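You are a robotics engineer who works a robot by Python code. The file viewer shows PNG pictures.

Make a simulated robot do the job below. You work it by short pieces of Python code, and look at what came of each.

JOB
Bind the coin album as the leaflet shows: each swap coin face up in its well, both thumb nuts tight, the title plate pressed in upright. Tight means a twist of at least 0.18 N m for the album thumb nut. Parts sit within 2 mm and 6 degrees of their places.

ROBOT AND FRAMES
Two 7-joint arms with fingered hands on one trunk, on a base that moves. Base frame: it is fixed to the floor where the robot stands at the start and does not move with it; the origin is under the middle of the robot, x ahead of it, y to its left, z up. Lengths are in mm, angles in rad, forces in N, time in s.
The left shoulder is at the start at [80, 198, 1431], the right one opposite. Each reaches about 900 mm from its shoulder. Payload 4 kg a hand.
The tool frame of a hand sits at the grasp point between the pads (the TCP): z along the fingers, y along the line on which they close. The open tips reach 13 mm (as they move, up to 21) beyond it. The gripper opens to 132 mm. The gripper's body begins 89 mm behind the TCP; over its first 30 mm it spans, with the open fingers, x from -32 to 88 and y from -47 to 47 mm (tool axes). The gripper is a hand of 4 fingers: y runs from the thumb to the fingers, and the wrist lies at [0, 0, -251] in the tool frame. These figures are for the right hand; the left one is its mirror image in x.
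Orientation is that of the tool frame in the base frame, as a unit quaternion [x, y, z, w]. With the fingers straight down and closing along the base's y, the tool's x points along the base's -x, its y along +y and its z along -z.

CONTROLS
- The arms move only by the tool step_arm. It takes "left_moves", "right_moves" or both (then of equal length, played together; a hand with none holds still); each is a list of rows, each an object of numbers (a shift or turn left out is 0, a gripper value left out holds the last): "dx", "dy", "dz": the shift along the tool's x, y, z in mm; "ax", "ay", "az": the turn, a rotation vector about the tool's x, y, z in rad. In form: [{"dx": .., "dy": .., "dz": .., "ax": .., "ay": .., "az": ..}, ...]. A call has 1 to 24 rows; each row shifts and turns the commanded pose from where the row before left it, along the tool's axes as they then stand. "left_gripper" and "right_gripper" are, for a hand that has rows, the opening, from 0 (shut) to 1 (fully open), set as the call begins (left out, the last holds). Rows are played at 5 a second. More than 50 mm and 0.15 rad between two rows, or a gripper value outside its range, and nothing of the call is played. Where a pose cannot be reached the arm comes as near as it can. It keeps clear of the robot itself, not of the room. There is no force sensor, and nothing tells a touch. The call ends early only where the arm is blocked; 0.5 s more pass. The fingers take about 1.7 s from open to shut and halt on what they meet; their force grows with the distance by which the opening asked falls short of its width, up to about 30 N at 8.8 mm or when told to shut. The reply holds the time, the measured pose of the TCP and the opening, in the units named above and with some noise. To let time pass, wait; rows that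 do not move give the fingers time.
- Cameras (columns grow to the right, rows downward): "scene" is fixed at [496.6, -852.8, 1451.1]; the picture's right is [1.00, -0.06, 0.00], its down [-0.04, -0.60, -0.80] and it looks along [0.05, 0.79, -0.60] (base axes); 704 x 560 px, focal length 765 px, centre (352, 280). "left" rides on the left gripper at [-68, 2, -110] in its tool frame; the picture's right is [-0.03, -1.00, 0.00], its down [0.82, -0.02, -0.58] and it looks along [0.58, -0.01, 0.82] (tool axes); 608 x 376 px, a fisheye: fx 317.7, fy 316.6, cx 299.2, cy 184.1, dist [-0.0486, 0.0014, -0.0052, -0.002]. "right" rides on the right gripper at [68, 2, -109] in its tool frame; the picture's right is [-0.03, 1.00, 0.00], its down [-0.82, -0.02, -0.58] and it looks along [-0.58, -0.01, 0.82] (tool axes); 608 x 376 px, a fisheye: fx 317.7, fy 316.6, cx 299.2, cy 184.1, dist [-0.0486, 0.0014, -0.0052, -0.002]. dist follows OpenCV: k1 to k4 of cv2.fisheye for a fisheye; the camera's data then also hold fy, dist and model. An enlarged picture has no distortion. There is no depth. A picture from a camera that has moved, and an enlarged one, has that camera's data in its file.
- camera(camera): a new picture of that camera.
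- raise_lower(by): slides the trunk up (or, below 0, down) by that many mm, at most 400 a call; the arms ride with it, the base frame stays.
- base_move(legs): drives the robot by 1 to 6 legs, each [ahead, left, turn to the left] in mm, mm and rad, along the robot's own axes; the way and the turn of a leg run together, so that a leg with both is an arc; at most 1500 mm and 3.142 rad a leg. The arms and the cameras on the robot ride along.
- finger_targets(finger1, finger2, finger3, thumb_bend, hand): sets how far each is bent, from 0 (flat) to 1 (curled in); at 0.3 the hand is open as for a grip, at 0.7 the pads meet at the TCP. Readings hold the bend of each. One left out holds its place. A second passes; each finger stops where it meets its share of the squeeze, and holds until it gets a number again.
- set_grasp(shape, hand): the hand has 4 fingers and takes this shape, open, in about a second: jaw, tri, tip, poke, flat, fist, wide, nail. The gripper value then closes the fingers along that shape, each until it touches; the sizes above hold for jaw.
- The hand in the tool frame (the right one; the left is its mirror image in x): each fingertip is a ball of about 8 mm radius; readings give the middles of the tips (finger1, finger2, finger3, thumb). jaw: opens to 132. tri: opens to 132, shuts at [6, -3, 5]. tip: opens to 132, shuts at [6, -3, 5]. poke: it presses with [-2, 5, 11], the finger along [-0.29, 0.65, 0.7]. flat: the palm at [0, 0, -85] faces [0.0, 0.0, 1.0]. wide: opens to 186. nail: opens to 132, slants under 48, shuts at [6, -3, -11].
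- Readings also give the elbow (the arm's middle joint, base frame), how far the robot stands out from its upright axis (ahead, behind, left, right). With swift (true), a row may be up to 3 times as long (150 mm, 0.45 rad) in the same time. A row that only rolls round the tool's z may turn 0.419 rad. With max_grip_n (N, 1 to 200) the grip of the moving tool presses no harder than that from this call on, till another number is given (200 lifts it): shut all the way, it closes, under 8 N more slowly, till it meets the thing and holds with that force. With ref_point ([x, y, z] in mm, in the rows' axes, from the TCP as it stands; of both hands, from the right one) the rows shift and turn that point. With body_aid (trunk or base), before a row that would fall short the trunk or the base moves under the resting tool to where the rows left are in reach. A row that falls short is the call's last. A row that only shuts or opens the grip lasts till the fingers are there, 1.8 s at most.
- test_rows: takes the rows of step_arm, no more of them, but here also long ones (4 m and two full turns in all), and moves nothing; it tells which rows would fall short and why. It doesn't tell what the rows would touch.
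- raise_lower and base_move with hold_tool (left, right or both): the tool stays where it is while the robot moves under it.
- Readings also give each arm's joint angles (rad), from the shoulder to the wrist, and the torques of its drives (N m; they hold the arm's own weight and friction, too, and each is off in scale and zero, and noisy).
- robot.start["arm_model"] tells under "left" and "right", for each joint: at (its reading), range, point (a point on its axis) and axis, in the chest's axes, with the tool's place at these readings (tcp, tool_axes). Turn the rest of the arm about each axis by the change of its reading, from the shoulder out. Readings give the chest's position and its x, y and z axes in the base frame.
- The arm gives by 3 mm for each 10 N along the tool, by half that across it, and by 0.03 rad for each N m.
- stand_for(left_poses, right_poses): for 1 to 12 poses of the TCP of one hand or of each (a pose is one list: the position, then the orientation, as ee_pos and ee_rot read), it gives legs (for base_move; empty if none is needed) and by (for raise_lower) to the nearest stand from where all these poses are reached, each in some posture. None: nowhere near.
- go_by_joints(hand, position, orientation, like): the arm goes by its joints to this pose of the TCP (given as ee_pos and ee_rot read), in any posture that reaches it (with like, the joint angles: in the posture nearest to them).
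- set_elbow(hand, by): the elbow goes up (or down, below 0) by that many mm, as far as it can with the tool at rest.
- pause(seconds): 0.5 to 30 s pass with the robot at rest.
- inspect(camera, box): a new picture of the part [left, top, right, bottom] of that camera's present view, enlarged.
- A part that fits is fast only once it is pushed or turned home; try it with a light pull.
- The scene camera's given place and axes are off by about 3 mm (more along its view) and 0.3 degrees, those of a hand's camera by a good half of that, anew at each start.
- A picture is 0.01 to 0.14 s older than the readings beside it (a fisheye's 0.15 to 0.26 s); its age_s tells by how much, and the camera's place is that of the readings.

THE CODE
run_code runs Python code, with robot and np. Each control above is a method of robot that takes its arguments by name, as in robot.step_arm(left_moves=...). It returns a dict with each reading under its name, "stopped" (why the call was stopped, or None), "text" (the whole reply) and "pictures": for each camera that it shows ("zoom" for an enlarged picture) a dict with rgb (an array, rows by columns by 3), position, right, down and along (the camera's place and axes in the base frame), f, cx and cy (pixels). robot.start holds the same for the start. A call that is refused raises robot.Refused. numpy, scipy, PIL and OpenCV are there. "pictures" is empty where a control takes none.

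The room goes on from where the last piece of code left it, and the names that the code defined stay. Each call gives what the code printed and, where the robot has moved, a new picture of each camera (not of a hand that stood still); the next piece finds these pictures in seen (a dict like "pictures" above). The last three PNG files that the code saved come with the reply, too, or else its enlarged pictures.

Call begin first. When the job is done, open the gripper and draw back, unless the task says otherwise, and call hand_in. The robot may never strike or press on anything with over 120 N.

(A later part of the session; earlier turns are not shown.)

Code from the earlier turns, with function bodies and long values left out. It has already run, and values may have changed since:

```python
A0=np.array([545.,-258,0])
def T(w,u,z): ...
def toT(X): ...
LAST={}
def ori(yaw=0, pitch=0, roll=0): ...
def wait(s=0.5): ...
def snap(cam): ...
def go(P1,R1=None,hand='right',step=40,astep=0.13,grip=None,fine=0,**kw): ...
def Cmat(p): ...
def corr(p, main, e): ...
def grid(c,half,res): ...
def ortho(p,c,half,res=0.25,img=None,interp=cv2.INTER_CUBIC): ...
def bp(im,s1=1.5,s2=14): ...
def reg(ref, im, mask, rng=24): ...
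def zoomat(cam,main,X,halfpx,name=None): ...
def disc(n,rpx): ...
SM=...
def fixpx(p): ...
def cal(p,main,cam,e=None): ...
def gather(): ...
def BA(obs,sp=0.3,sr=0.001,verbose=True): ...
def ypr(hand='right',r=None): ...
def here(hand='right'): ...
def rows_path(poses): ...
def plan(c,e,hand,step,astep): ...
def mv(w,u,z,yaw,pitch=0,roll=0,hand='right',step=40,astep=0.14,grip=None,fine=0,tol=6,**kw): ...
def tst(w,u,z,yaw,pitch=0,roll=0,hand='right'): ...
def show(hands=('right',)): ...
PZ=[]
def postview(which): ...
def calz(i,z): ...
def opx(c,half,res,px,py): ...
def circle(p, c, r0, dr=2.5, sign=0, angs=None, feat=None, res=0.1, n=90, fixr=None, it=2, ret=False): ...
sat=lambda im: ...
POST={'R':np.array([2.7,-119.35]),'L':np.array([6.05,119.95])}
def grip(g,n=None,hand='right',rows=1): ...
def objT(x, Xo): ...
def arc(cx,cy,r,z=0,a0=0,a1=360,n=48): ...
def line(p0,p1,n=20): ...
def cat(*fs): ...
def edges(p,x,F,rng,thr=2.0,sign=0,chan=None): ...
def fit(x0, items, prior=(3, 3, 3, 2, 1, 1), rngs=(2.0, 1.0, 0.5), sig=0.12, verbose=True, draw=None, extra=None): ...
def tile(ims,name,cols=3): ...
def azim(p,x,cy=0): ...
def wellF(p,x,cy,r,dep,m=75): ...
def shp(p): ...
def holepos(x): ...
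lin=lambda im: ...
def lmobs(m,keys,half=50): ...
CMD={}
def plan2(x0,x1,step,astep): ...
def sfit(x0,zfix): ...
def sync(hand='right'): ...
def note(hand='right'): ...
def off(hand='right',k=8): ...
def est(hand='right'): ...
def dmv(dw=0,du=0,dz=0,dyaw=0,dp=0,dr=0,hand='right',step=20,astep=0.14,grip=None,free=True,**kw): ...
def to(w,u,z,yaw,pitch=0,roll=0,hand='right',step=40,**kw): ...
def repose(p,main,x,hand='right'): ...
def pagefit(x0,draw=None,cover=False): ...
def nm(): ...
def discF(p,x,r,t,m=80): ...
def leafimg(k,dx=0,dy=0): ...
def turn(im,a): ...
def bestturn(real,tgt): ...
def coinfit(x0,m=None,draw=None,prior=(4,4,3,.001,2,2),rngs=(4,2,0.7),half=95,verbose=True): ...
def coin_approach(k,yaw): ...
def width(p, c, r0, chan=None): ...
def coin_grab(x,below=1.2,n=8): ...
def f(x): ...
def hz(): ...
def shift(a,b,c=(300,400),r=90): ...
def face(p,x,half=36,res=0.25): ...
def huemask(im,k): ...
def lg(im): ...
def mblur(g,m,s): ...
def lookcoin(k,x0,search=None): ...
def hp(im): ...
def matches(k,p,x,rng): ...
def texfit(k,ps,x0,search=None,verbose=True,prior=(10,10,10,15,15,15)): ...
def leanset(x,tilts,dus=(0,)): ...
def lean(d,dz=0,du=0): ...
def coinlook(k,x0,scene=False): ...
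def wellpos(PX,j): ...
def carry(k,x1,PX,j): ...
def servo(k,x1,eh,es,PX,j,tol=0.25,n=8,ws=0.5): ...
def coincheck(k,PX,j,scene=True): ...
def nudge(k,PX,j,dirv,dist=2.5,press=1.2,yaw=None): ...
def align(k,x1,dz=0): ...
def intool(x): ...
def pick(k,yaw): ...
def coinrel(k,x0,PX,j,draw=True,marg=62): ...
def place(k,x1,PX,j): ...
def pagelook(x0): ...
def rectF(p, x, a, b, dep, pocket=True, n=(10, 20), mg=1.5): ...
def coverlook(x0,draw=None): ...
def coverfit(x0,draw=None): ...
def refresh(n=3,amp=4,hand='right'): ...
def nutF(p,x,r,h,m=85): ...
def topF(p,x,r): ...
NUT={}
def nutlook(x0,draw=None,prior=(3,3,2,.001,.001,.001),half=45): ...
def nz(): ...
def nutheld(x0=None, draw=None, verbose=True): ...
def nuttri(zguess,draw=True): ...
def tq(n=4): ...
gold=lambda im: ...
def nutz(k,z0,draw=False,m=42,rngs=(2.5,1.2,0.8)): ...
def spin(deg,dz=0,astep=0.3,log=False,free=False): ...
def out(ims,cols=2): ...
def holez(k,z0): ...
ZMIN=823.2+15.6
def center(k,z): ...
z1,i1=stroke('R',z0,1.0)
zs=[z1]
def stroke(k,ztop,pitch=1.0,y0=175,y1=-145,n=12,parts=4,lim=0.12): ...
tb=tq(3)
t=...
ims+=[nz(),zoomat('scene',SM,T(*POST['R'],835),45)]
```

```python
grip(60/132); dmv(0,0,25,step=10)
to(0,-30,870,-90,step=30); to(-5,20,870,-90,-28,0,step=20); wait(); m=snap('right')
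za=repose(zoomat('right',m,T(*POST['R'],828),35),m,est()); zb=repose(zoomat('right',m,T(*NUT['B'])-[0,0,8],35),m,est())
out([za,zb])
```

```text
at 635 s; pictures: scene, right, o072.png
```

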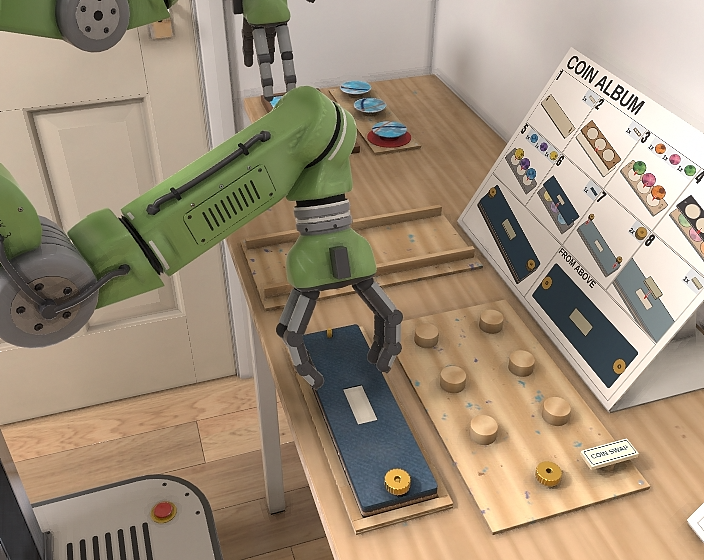

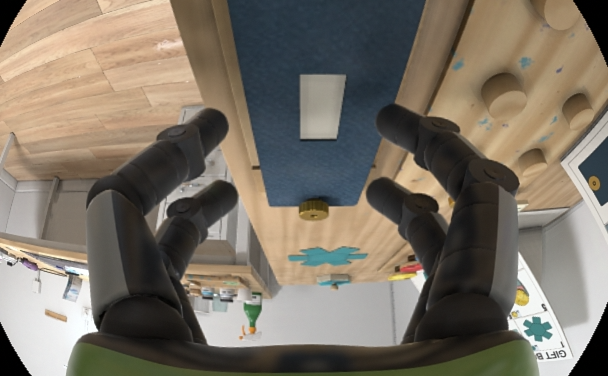

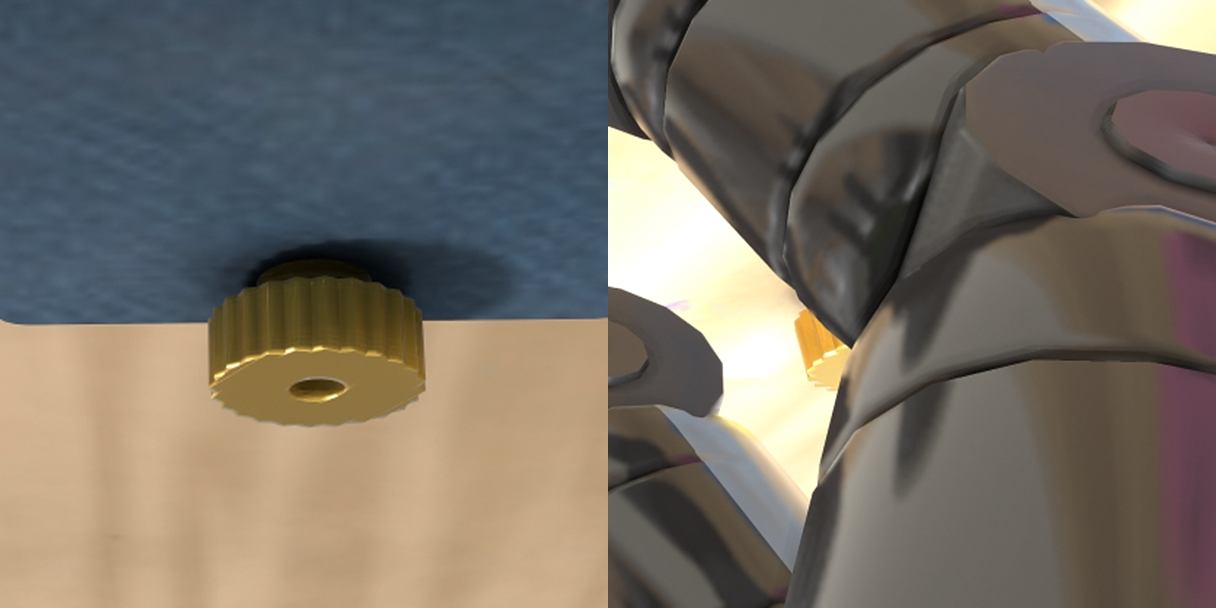

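```python
dmv(0,0,15); to(60,-60,885,-30,0,0,grip=24/132)
c=NUT['B']; to(c[0],c[1],865,0); to(c[0],c[1],842,0,step=8); refresh(2)
x,p=nutlook(c,prior=(3,3,.5,.001,.001,.001))
e=est(); o=toT(A0+ori(e[3],0,0).apply([0.5,0,1.6])); t=x[:3]-o; dmv(*(t-e[:3]),step=6); wait()
x,p0=nutlook(x,prior=(3,3,.5,.001,.001,.001))
grip(10/132); grip(0,12); wait(1); print(LAST['right_gripper_width'],LAST['right_fingertips'])
n0=nz(); dmv(0,0,4,step=2); dmv(0,0,50,step=8); wait(); n1=nz(); out([n0,n1])
```

```text
off [-0.951  2.848  0.045  0.017 -0.074  0.471] sd [0.546 0.408 0.683] 5
nut [ 158.74  -146.825  820.33 ] in tool [ 0.85  -0.846 22.006]
nut [ 159.67  -146.233  820.233] in tool [-0.498  0.814  1.529]
0.0 [[18.0, 3.4, 4.2], [-18.2, 3.0, 3.7], [-18.0, -3.2, 4.8], [19.3, -2.6, 4.1]]
at 653 s; pictures: scene, right, o073.png
```

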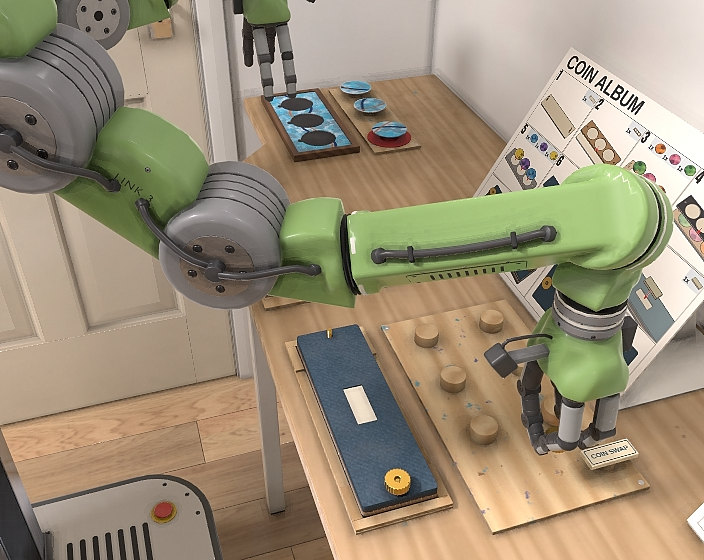

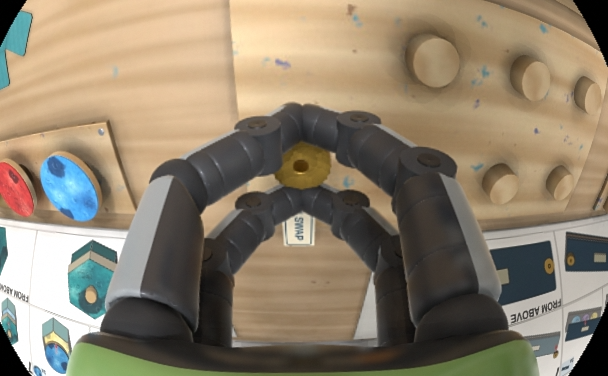

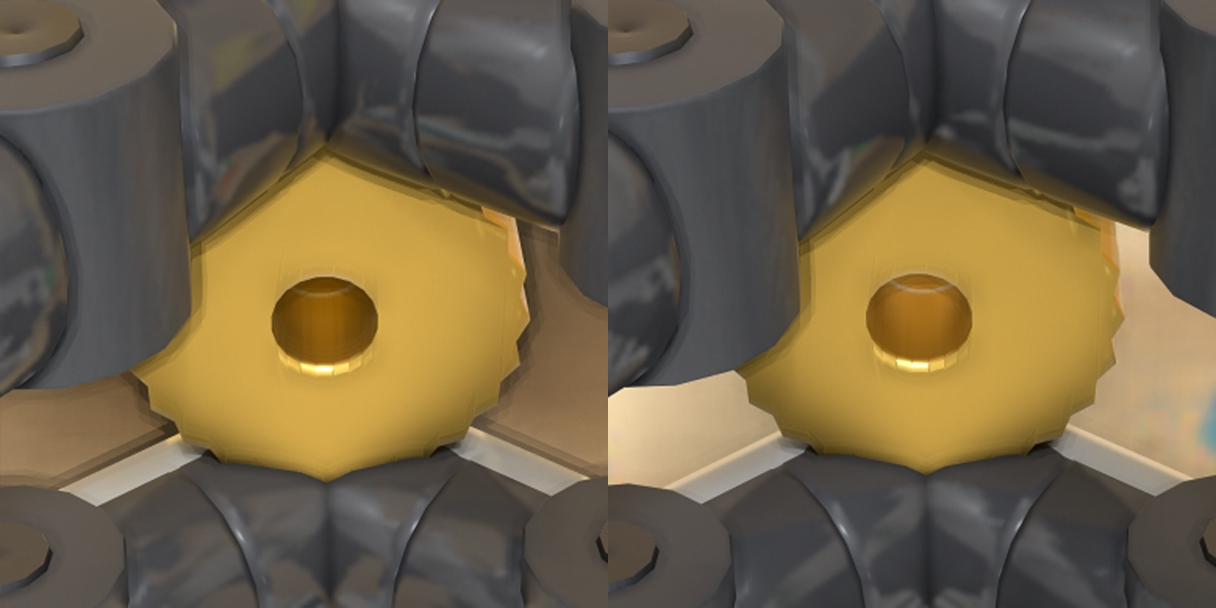

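```python
zl=cal(zoomat('scene',SM,T(*POST['L'],822),45),SM,'scene'); old=cal(PZ[-1][2],SM,'scene')
c=[*POST['L'],834.8]; a=ortho(old,c,12,0.08); b=ortho(zl,c,12,0.08)
ca=circle(old,c,2.0,0.8,0,n=60); cb=circle(zl,c,2.0,0.8,0,n=60); print(ca,cb)
n=a.shape[0]; d,s=reg(gold(a.astype(np.float32)),gold(b.astype(np.float32)),disc(n,55),rng=40); print(-d[::-1]*0.08,s)
out([a,b,zl],3)
```

```text
[  6.259 120.411 834.8     1.996   0.007] [  6.816 120.793 834.8     1.971   0.037]
[0.58  0.318] 0.7845222
at 653 s; pictures: o074.png
```

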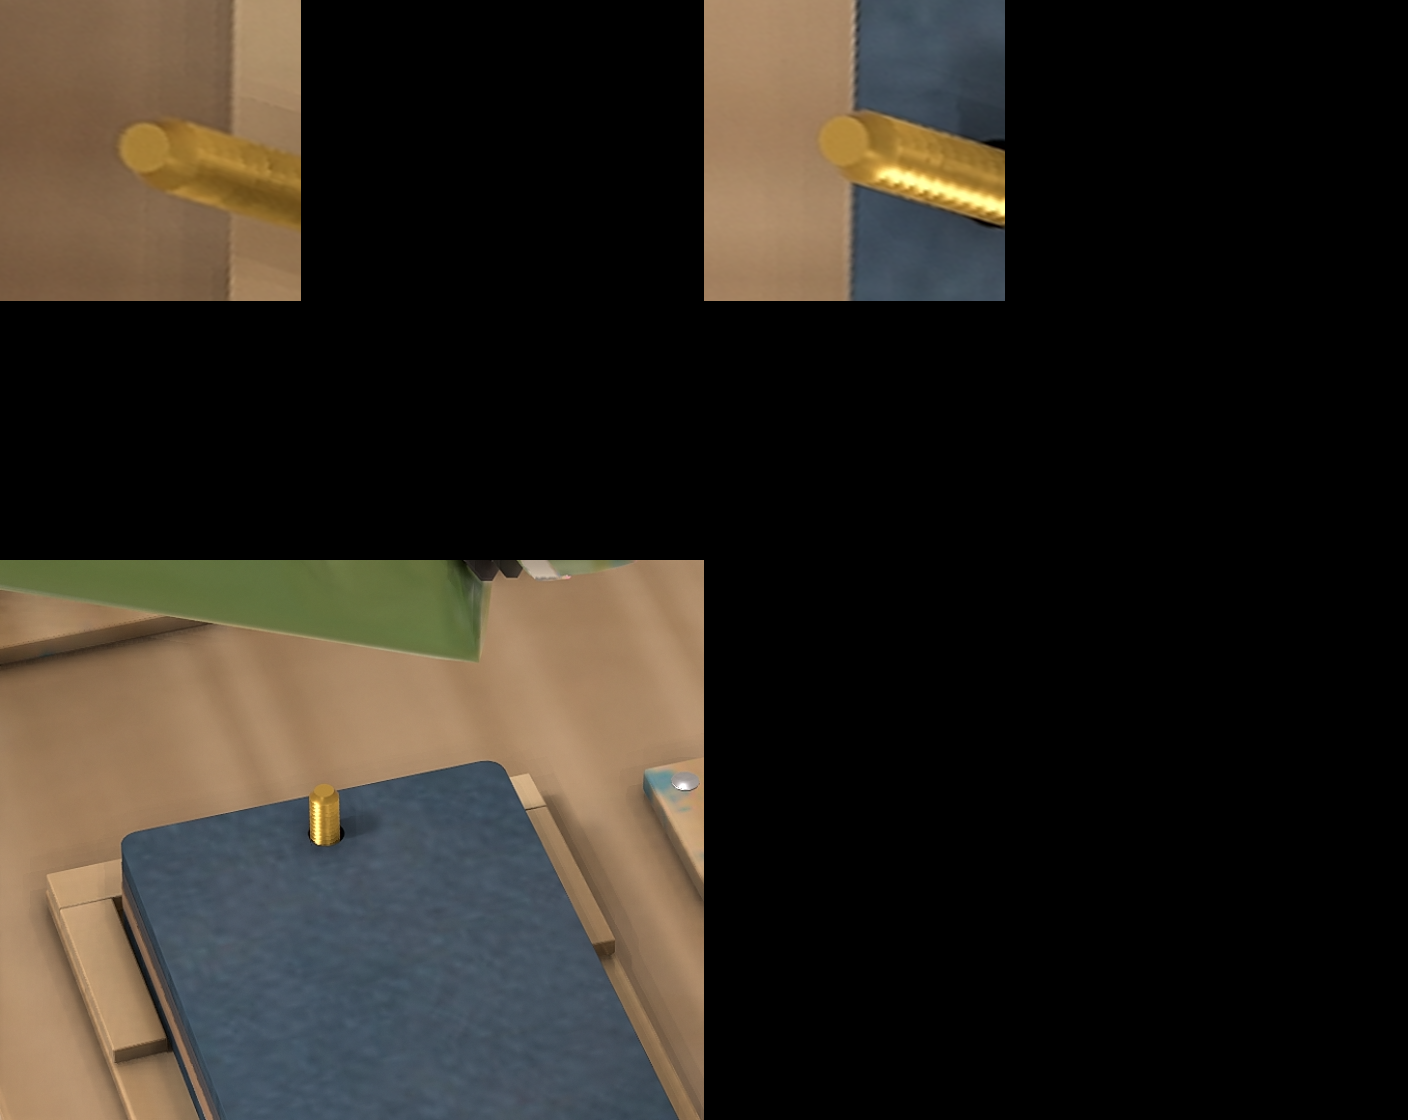

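```python
POST['L']=np.array([6.65,120.4])
to(POST['L'][0],POST['L'][1],876,110,step=20); to(POST['L'][0],POST['L'][1]-0.4,857,163.3,step=8); refresh(3,3); show()
X,xs,xh_,ims=nuttri(3.0); print('err',X[:2]-POST['L']); out(ims)
```

```text
off [-1.435  2.72   1.352 -0.171 -0.165 -0.386] sd [0.331 0.739 0.594] 7
right T [  6.308 120.176 857.8  ] ypr [163.138  -0.014  -0.802] w 0.0 q [-0.213 -0.469  0.824  1.478  2.311  2.304 -1.902] tq [ 1.39  5.51 10.75  6.9  -0.11  0.07 -0.35]
scene [  6.715 119.242 855.614] hand [  6.496 120.849 855.614] tri [  6.663 120.567 855.036] [0.56, 0.56] in tool [ 0.03  -0.435  3.585] est [  6.497 120.111 858.614]
err [0.013 0.167]
at 665 s; pictures: scene, right, o075.png
```

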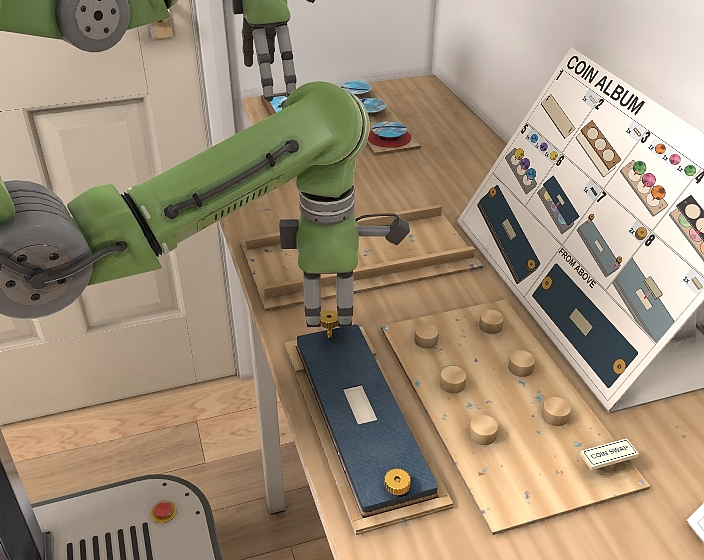

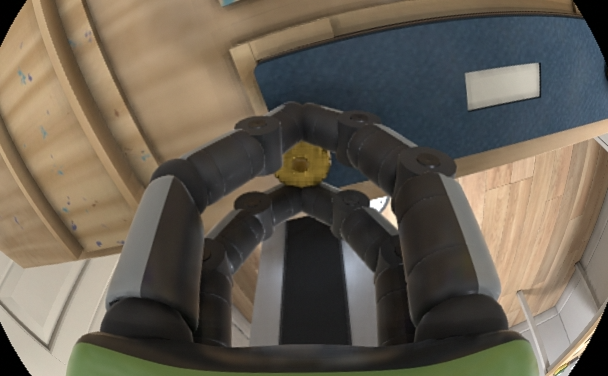

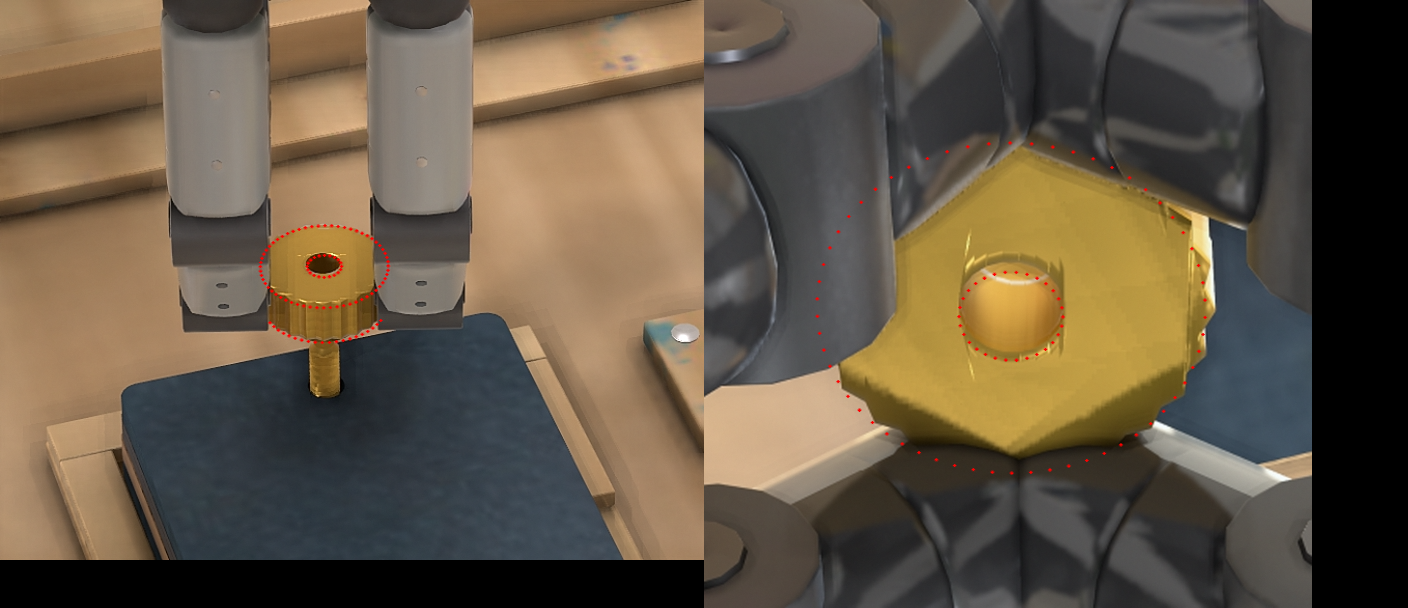

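```python
e=est(); print(e); dmv(0,0,852.5-e[2],0,-e[4],-e[5],step=2); t0=tq(3); hs=[]
for i in range(6):
    dmv(0,0,-1.6,step=0.8,free=False); t=tq(2); print(round(est()[2],1),here(),t-t0)
    if i in (1,3,5): hs.append(nz())
    if t[2]-t0[2]<-1.3: break
z0,i0=nutz('L',842); print(z0); out(hs+[i0])
```

```text
[  6.497 120.111 858.614 163.154  -0.047  -0.785]
850.8 [  6.18  119.692 850.9  ] [ 0.18  -0.603 -0.038  0.015 -0.03   0.05  -0.027]
849.2 [  6.032 119.525 850.   ] [ 0.06  -1.513 -1.118 -0.825 -0.07   0.025  0.003]
847.6 [  7.105 118.103 849.2  ] [-0.065 -1.768 -1.508 -1.11  -0.025 -0.025  0.008]
841.2370617530953
at 673 s; pictures: scene, right, o076.png
```

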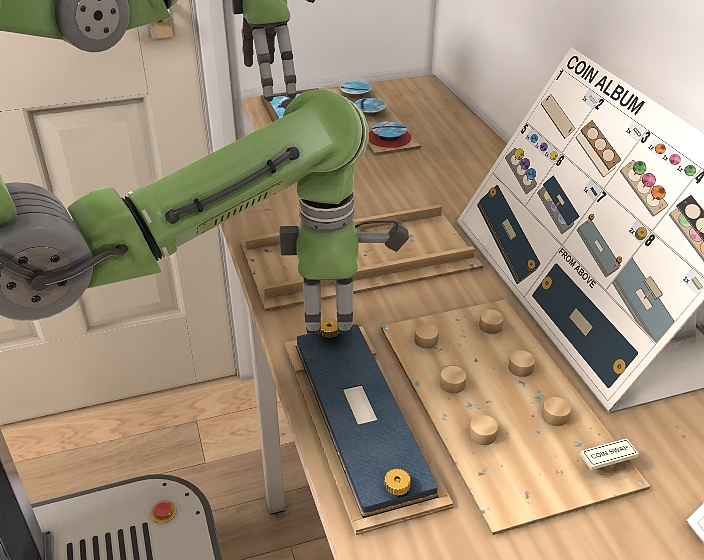

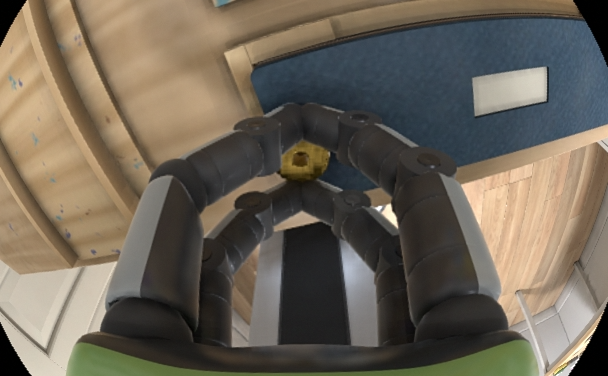

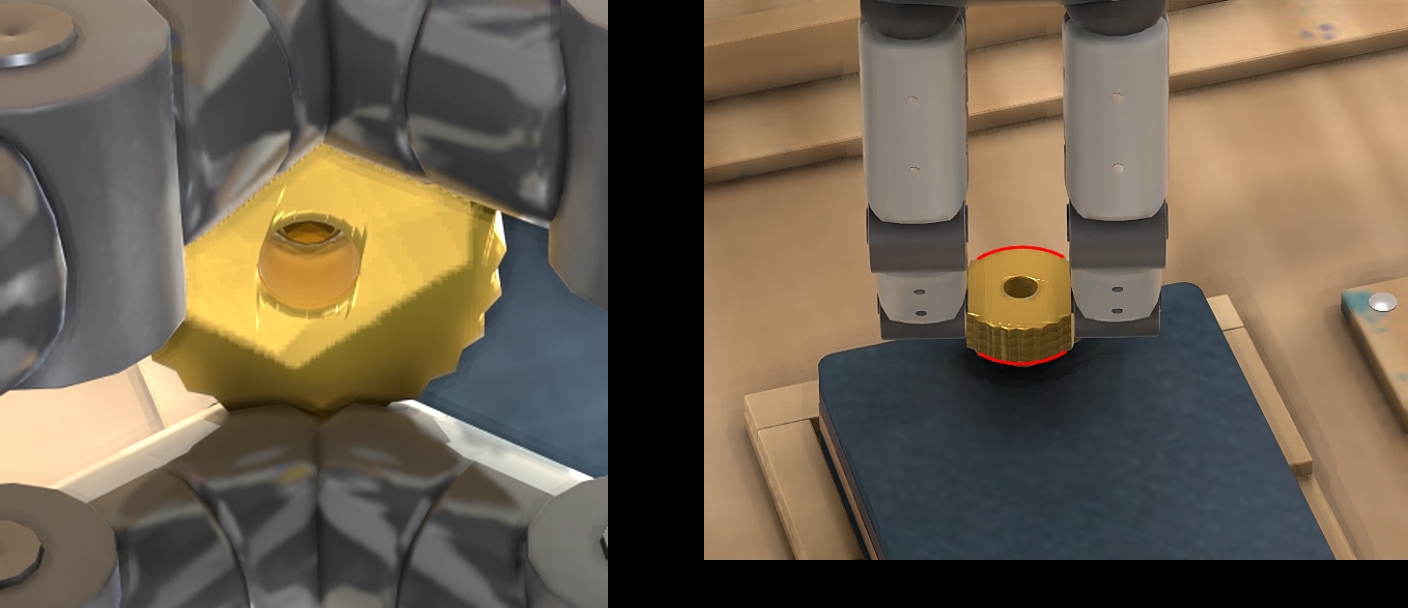

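```python
dmv(0,0,1.5,free=False); grip(22/132); wait()
YV={'R':155.7,'L':163.3}
z0,i0=nutz('L',841.3); print(z0); refresh(2,2)
def stroke(k,ztop,pitch=1.0,y0=175,y1=-145,n=12,parts=4,lim=0.12,push=0.5):
    spin(y0-est()[3],astep=0.4)
    dz=pitch*(y0-y1)/360
    center(k,max(ztop+2.2,ZMIN+dz+push))
    grip(0,n); dmv(0,0,-push,free=False); T7=[]; hit=False
    for i in range(parts):
        spin((y1-y0)/parts,astep=0.35); T7.append(LAST['right_joint torques'][6])
        if T7[-1]>-0.3+lim: hit=True; break
        dmv(0,0,-dz/parts,free=False)
    wait(0.5); T7.append(LAST['right_joint torques'][6]); y=est()[3]; q=LAST['right_joint angles'][6]
    grip(22/132); spin(YV[k]-est()[3],astep=0.4); wait()
    z,im=nutz(k,ztop-dz*0.7); print('nut top',round(z,2),'sank',round(ztop-z,2),'T7',T7,'end yaw',round(y),q); return z,im,hit
z1,i1,hit=stroke('L',z0,y0=205,y1=-105,push=1.5)
out([i0,i1,nz()])
```

```text
841.2346481243915
off [-1.386  1.811  0.912 -0.257 -0.214 -0.569] sd [0.353 0.361 0.403] 5
nut top 840.04 sank 1.2 T7 [-0.27, -0.28, -0.34, -0.26, -0.25] end yaw -105 2.684
at 695 s; pictures: scene, right, o077.png
```

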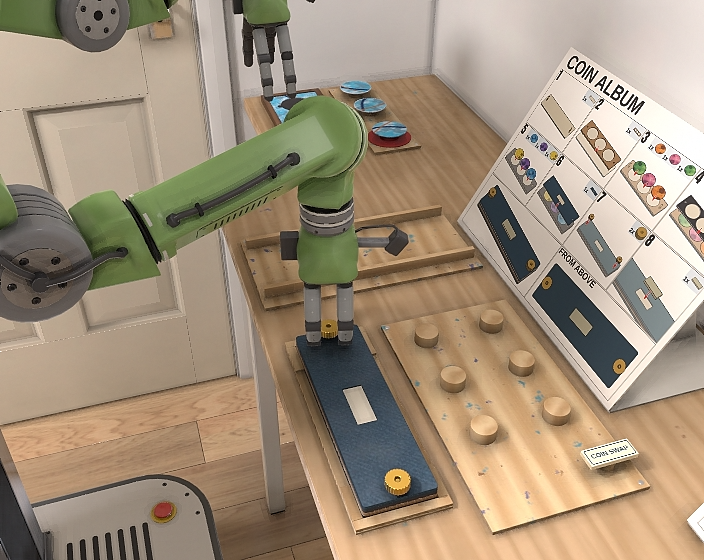

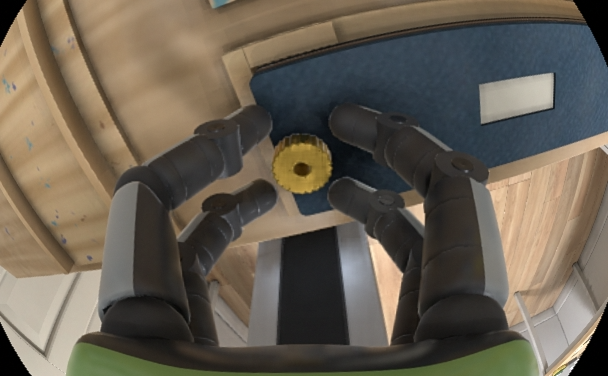

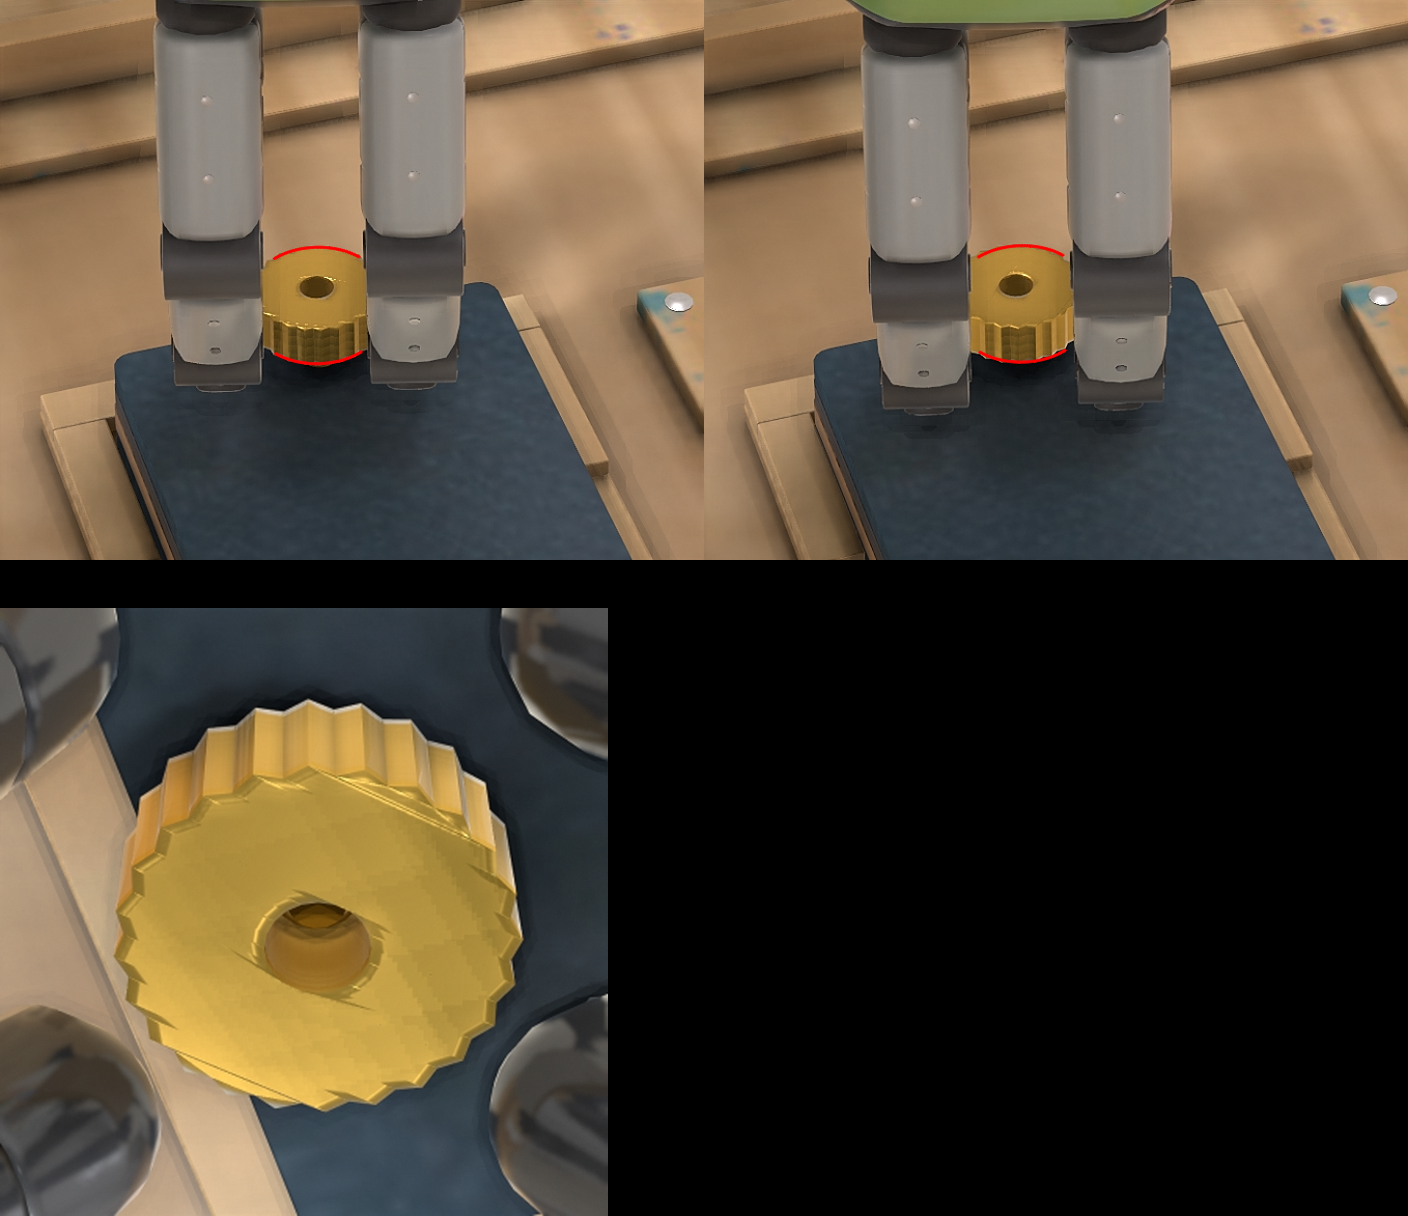

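```python
zl_=[z1]
for i in range(5):
    z,im,hit=stroke('L',zl_[-1],y0=205,y1=-105,lim=0.10); zl_.append(z)
    if hit or (z<837.9 and zl_[-2]-z<0.2): break
out([im,nz()])
```

```text
nut top 839.34 sank 0.7 T7 [-0.21, -0.25, -0.3, -0.23, -0.26] end yaw -105 2.688
nut top 838.52 sank 0.82 T7 [-0.29, -0.35, -0.29, -0.32, -0.26] end yaw -105 2.698
nut top 837.87 sank 0.65 T7 [-0.27, -0.31, -0.34, -0.28, -0.3] end yaw -105 2.695
nut top 836.74 sank 1.14 T7 [-0.3, -0.22, -0.34, -0.28, -0.32] end yaw -105 2.705
nut top 836.36 sank 0.37 T7 [-0.29, -0.23, -0.42, -0.27, -0.27] end yaw -105 2.712
at 774 s; pictures: scene, right, o078.png
```

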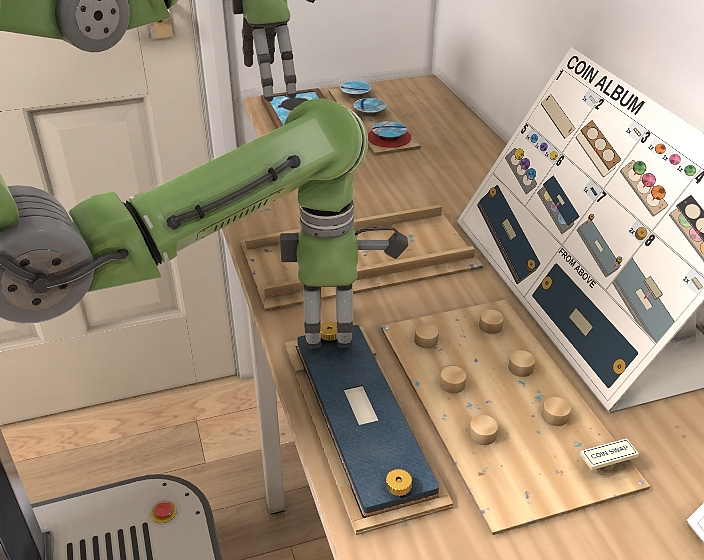

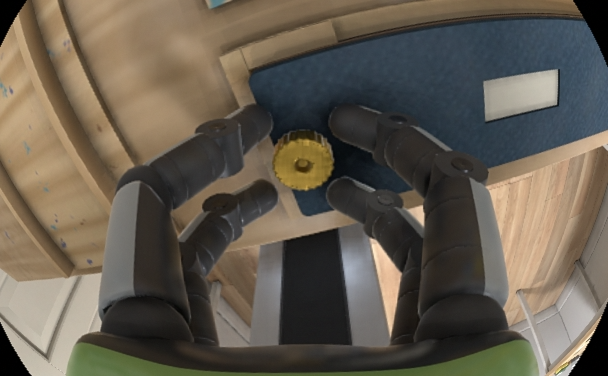

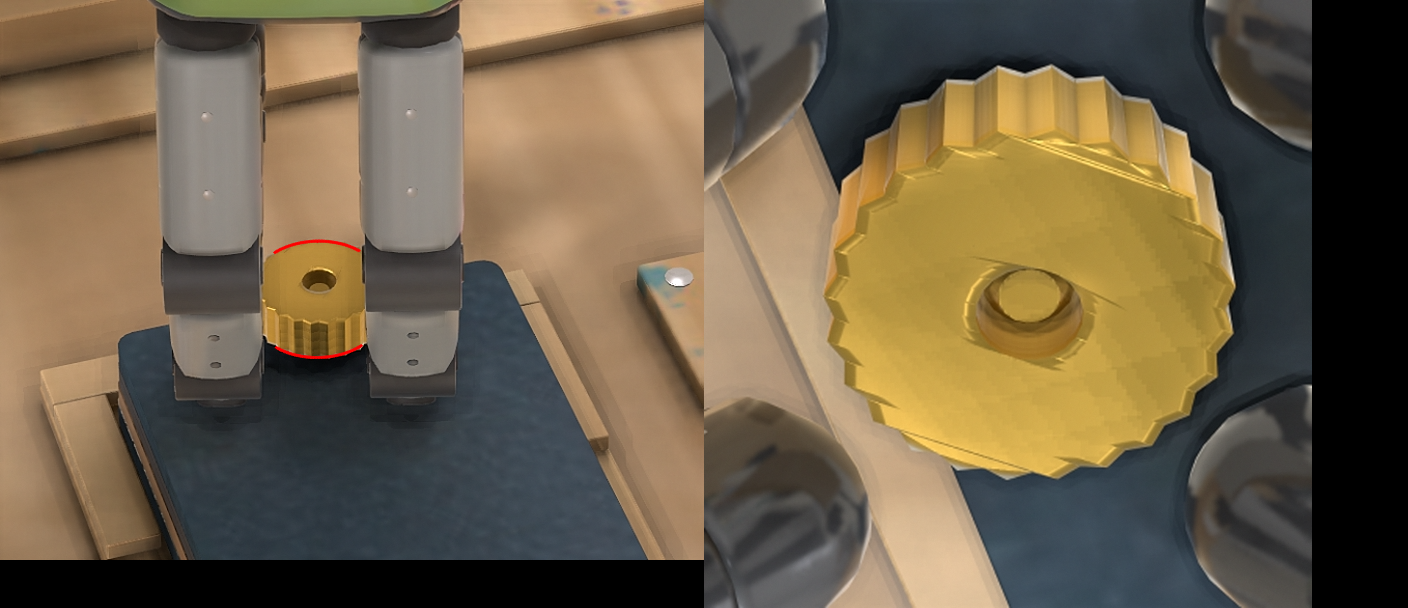

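```python
x,p=nutlook([*POST['L'],837.2],prior=(3,3,.3,.001,.001,.001))
XP=18.4
def pairpos(c,yaw,z): 
    o=toT(A0+ori(yaw,0,0).apply([XP,0,0])); return np.array([c[0]-o[0],c[1]-o[1],z])
def topair(c,yaw,z=840.2):
    grip(38/132); e=est()
    if e[2]<856: dmv(0,0,857-e[2],step=8)
    to(*pairpos(c,yaw,857),yaw,step=20); to(*pairpos(c,yaw,z),yaw,step=6); wait()
    for i in range(3):
        x,p=nutlook([c[0],c[1],837.2],prior=(3,3,.3,.001,.001,.001),half=50); d=intool(x)-[XP,0,0]
        if np.abs(d[:2]).max()<0.5: break
        o=toT(A0+ori(*est()[3:]).apply([d[0],d[1],0]))*0.7; dmv(o[0],o[1],0); wait()
    return x,p
x,p=topair(x[:2],110); show()
tb=tq(4); grip(0,30); t=tq(3); print(t-tb,LAST['right_gripper_width'],LAST['right_fingertips'])
def pz(): return robot.inspect(camera='right',box=[250,70,350,170])['pictures']['zoom']
h0=pz(); out([p,h0,zoomat('scene',SM,T(*POST['L'],835),45)])
```

```text
nut [  7.667 119.636 838.105] in tool [1.19  0.485 0.942]
nut [  7.229 118.248 838.753] in tool [19.611  1.019  1.499]
nut [  7.423 118.372 838.18 ] in tool [18.82  -0.025  1.989]
right T [  0.522 137.426 839.4  ] ypr [109.816   0.053   0.101] w 36.5 q [-0.276 -0.374  0.627  1.567  2.304  2.297 -0.908] tq [ 0.98  5.32  9.7   6.29 -0.1  -0.08 -0.31]
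[ 0.083  0.986  0.734  0.756  0.117 -0.018  0.043] 13.1 [[17.6, 17.6, 4.9], [-17.2, 3.0, 3.5], [-18.2, -6.8, 4.2], [19.4, -17.1, 4.4]]
at 785 s; pictures: scene, right, o079.png
```

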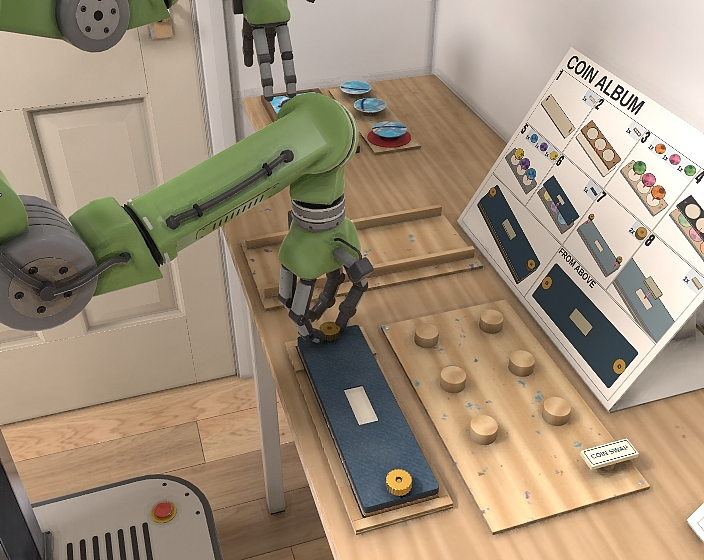

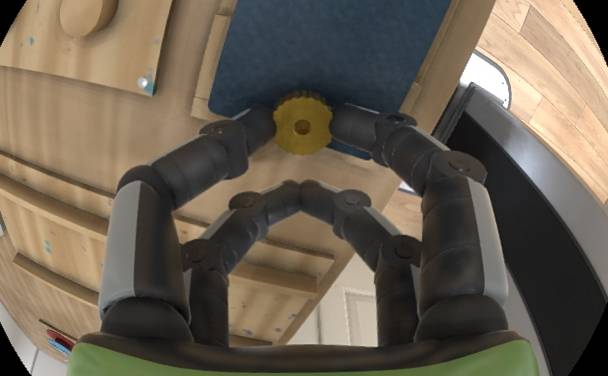

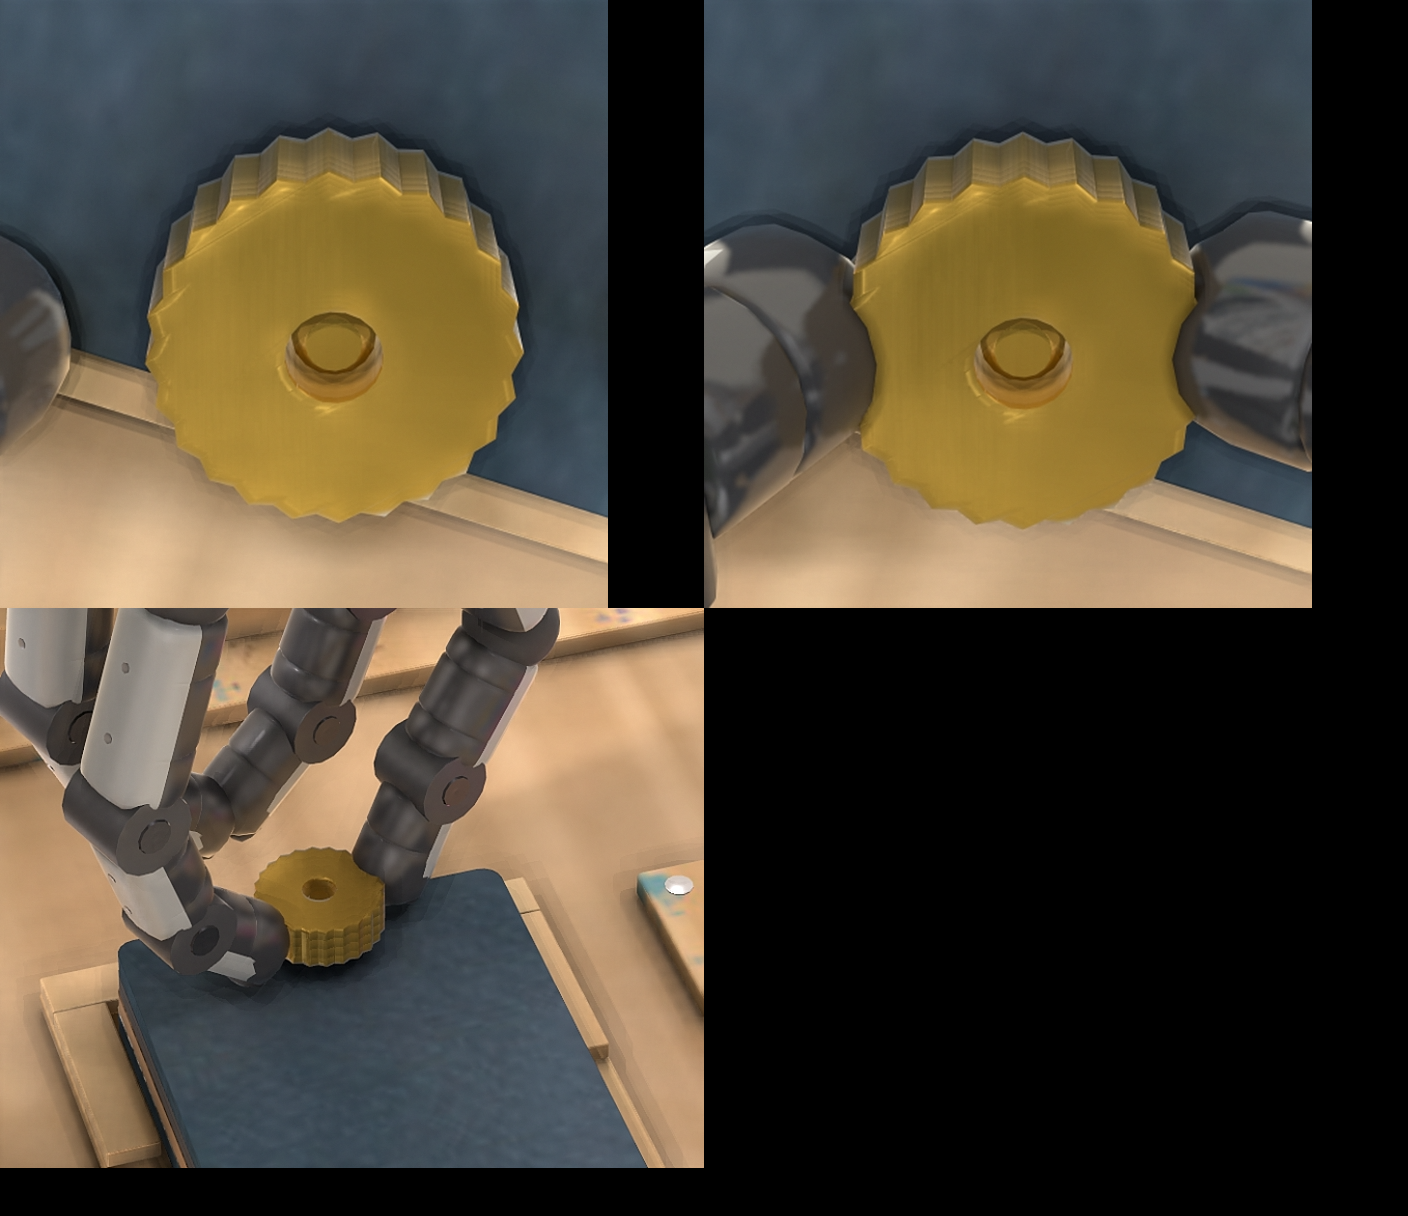

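```python
print(here())
print(tb)
```

```text
[  0.918 136.184 839.1  ]
[ 0.978  5.548  9.812  6.598 -0.048 -0.062 -0.3  ]
at 785 s; pictures: none, as the robot has not moved
```

```python
show(); print(est(), CMD['right'], XP)
t0=tq(6); print(t0-tb)
print(LAST.keys())
m=snap('right'); s=snap('scene')
zs=zoomat('scene',SM,T(7,119,835),60)
h1=pz()
out([m,zs,h1,h0],2)
```

```text
right T [  0.918 136.184 839.1  ] ypr [110.072  -0.049   0.155] w 13.1 q [-0.276 -0.37   0.623  1.564  2.307  2.293 -0.908] tq [ 0.99  6.68 10.99  7.6   0.   -0.08 -0.25]
[  1.001 136.061 840.176 109.882  -0.023   0.042] [  2.671 133.979 838.541 110.384   0.316   0.311] 18.4
[-0.109  1.019  1.124  0.856  0.031 -0.039  0.098]
dict_keys(['stopped', 'text', 'clock', 'left_ee_pos', 'left_ee_rot', 'left_gripper_width', 'left_shape', 'left_bend', 'left_fingertips', 'left_joint angles', 'left_joint torques', 'left_elbow', 'right_ee_pos', 'right_ee_rot', 'right_gripper_width', 'right_shape', 'right_bend', 'right_fingertips', 'right_joint angles', 'right_joint torques', 'right_elbow', 'trunk travel left (down, up)', 'robot x, y, heading', 'stands out', 'chest position', 'chest axes', 'pictures'])
at 788 s; pictures: scene, o080.png
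```

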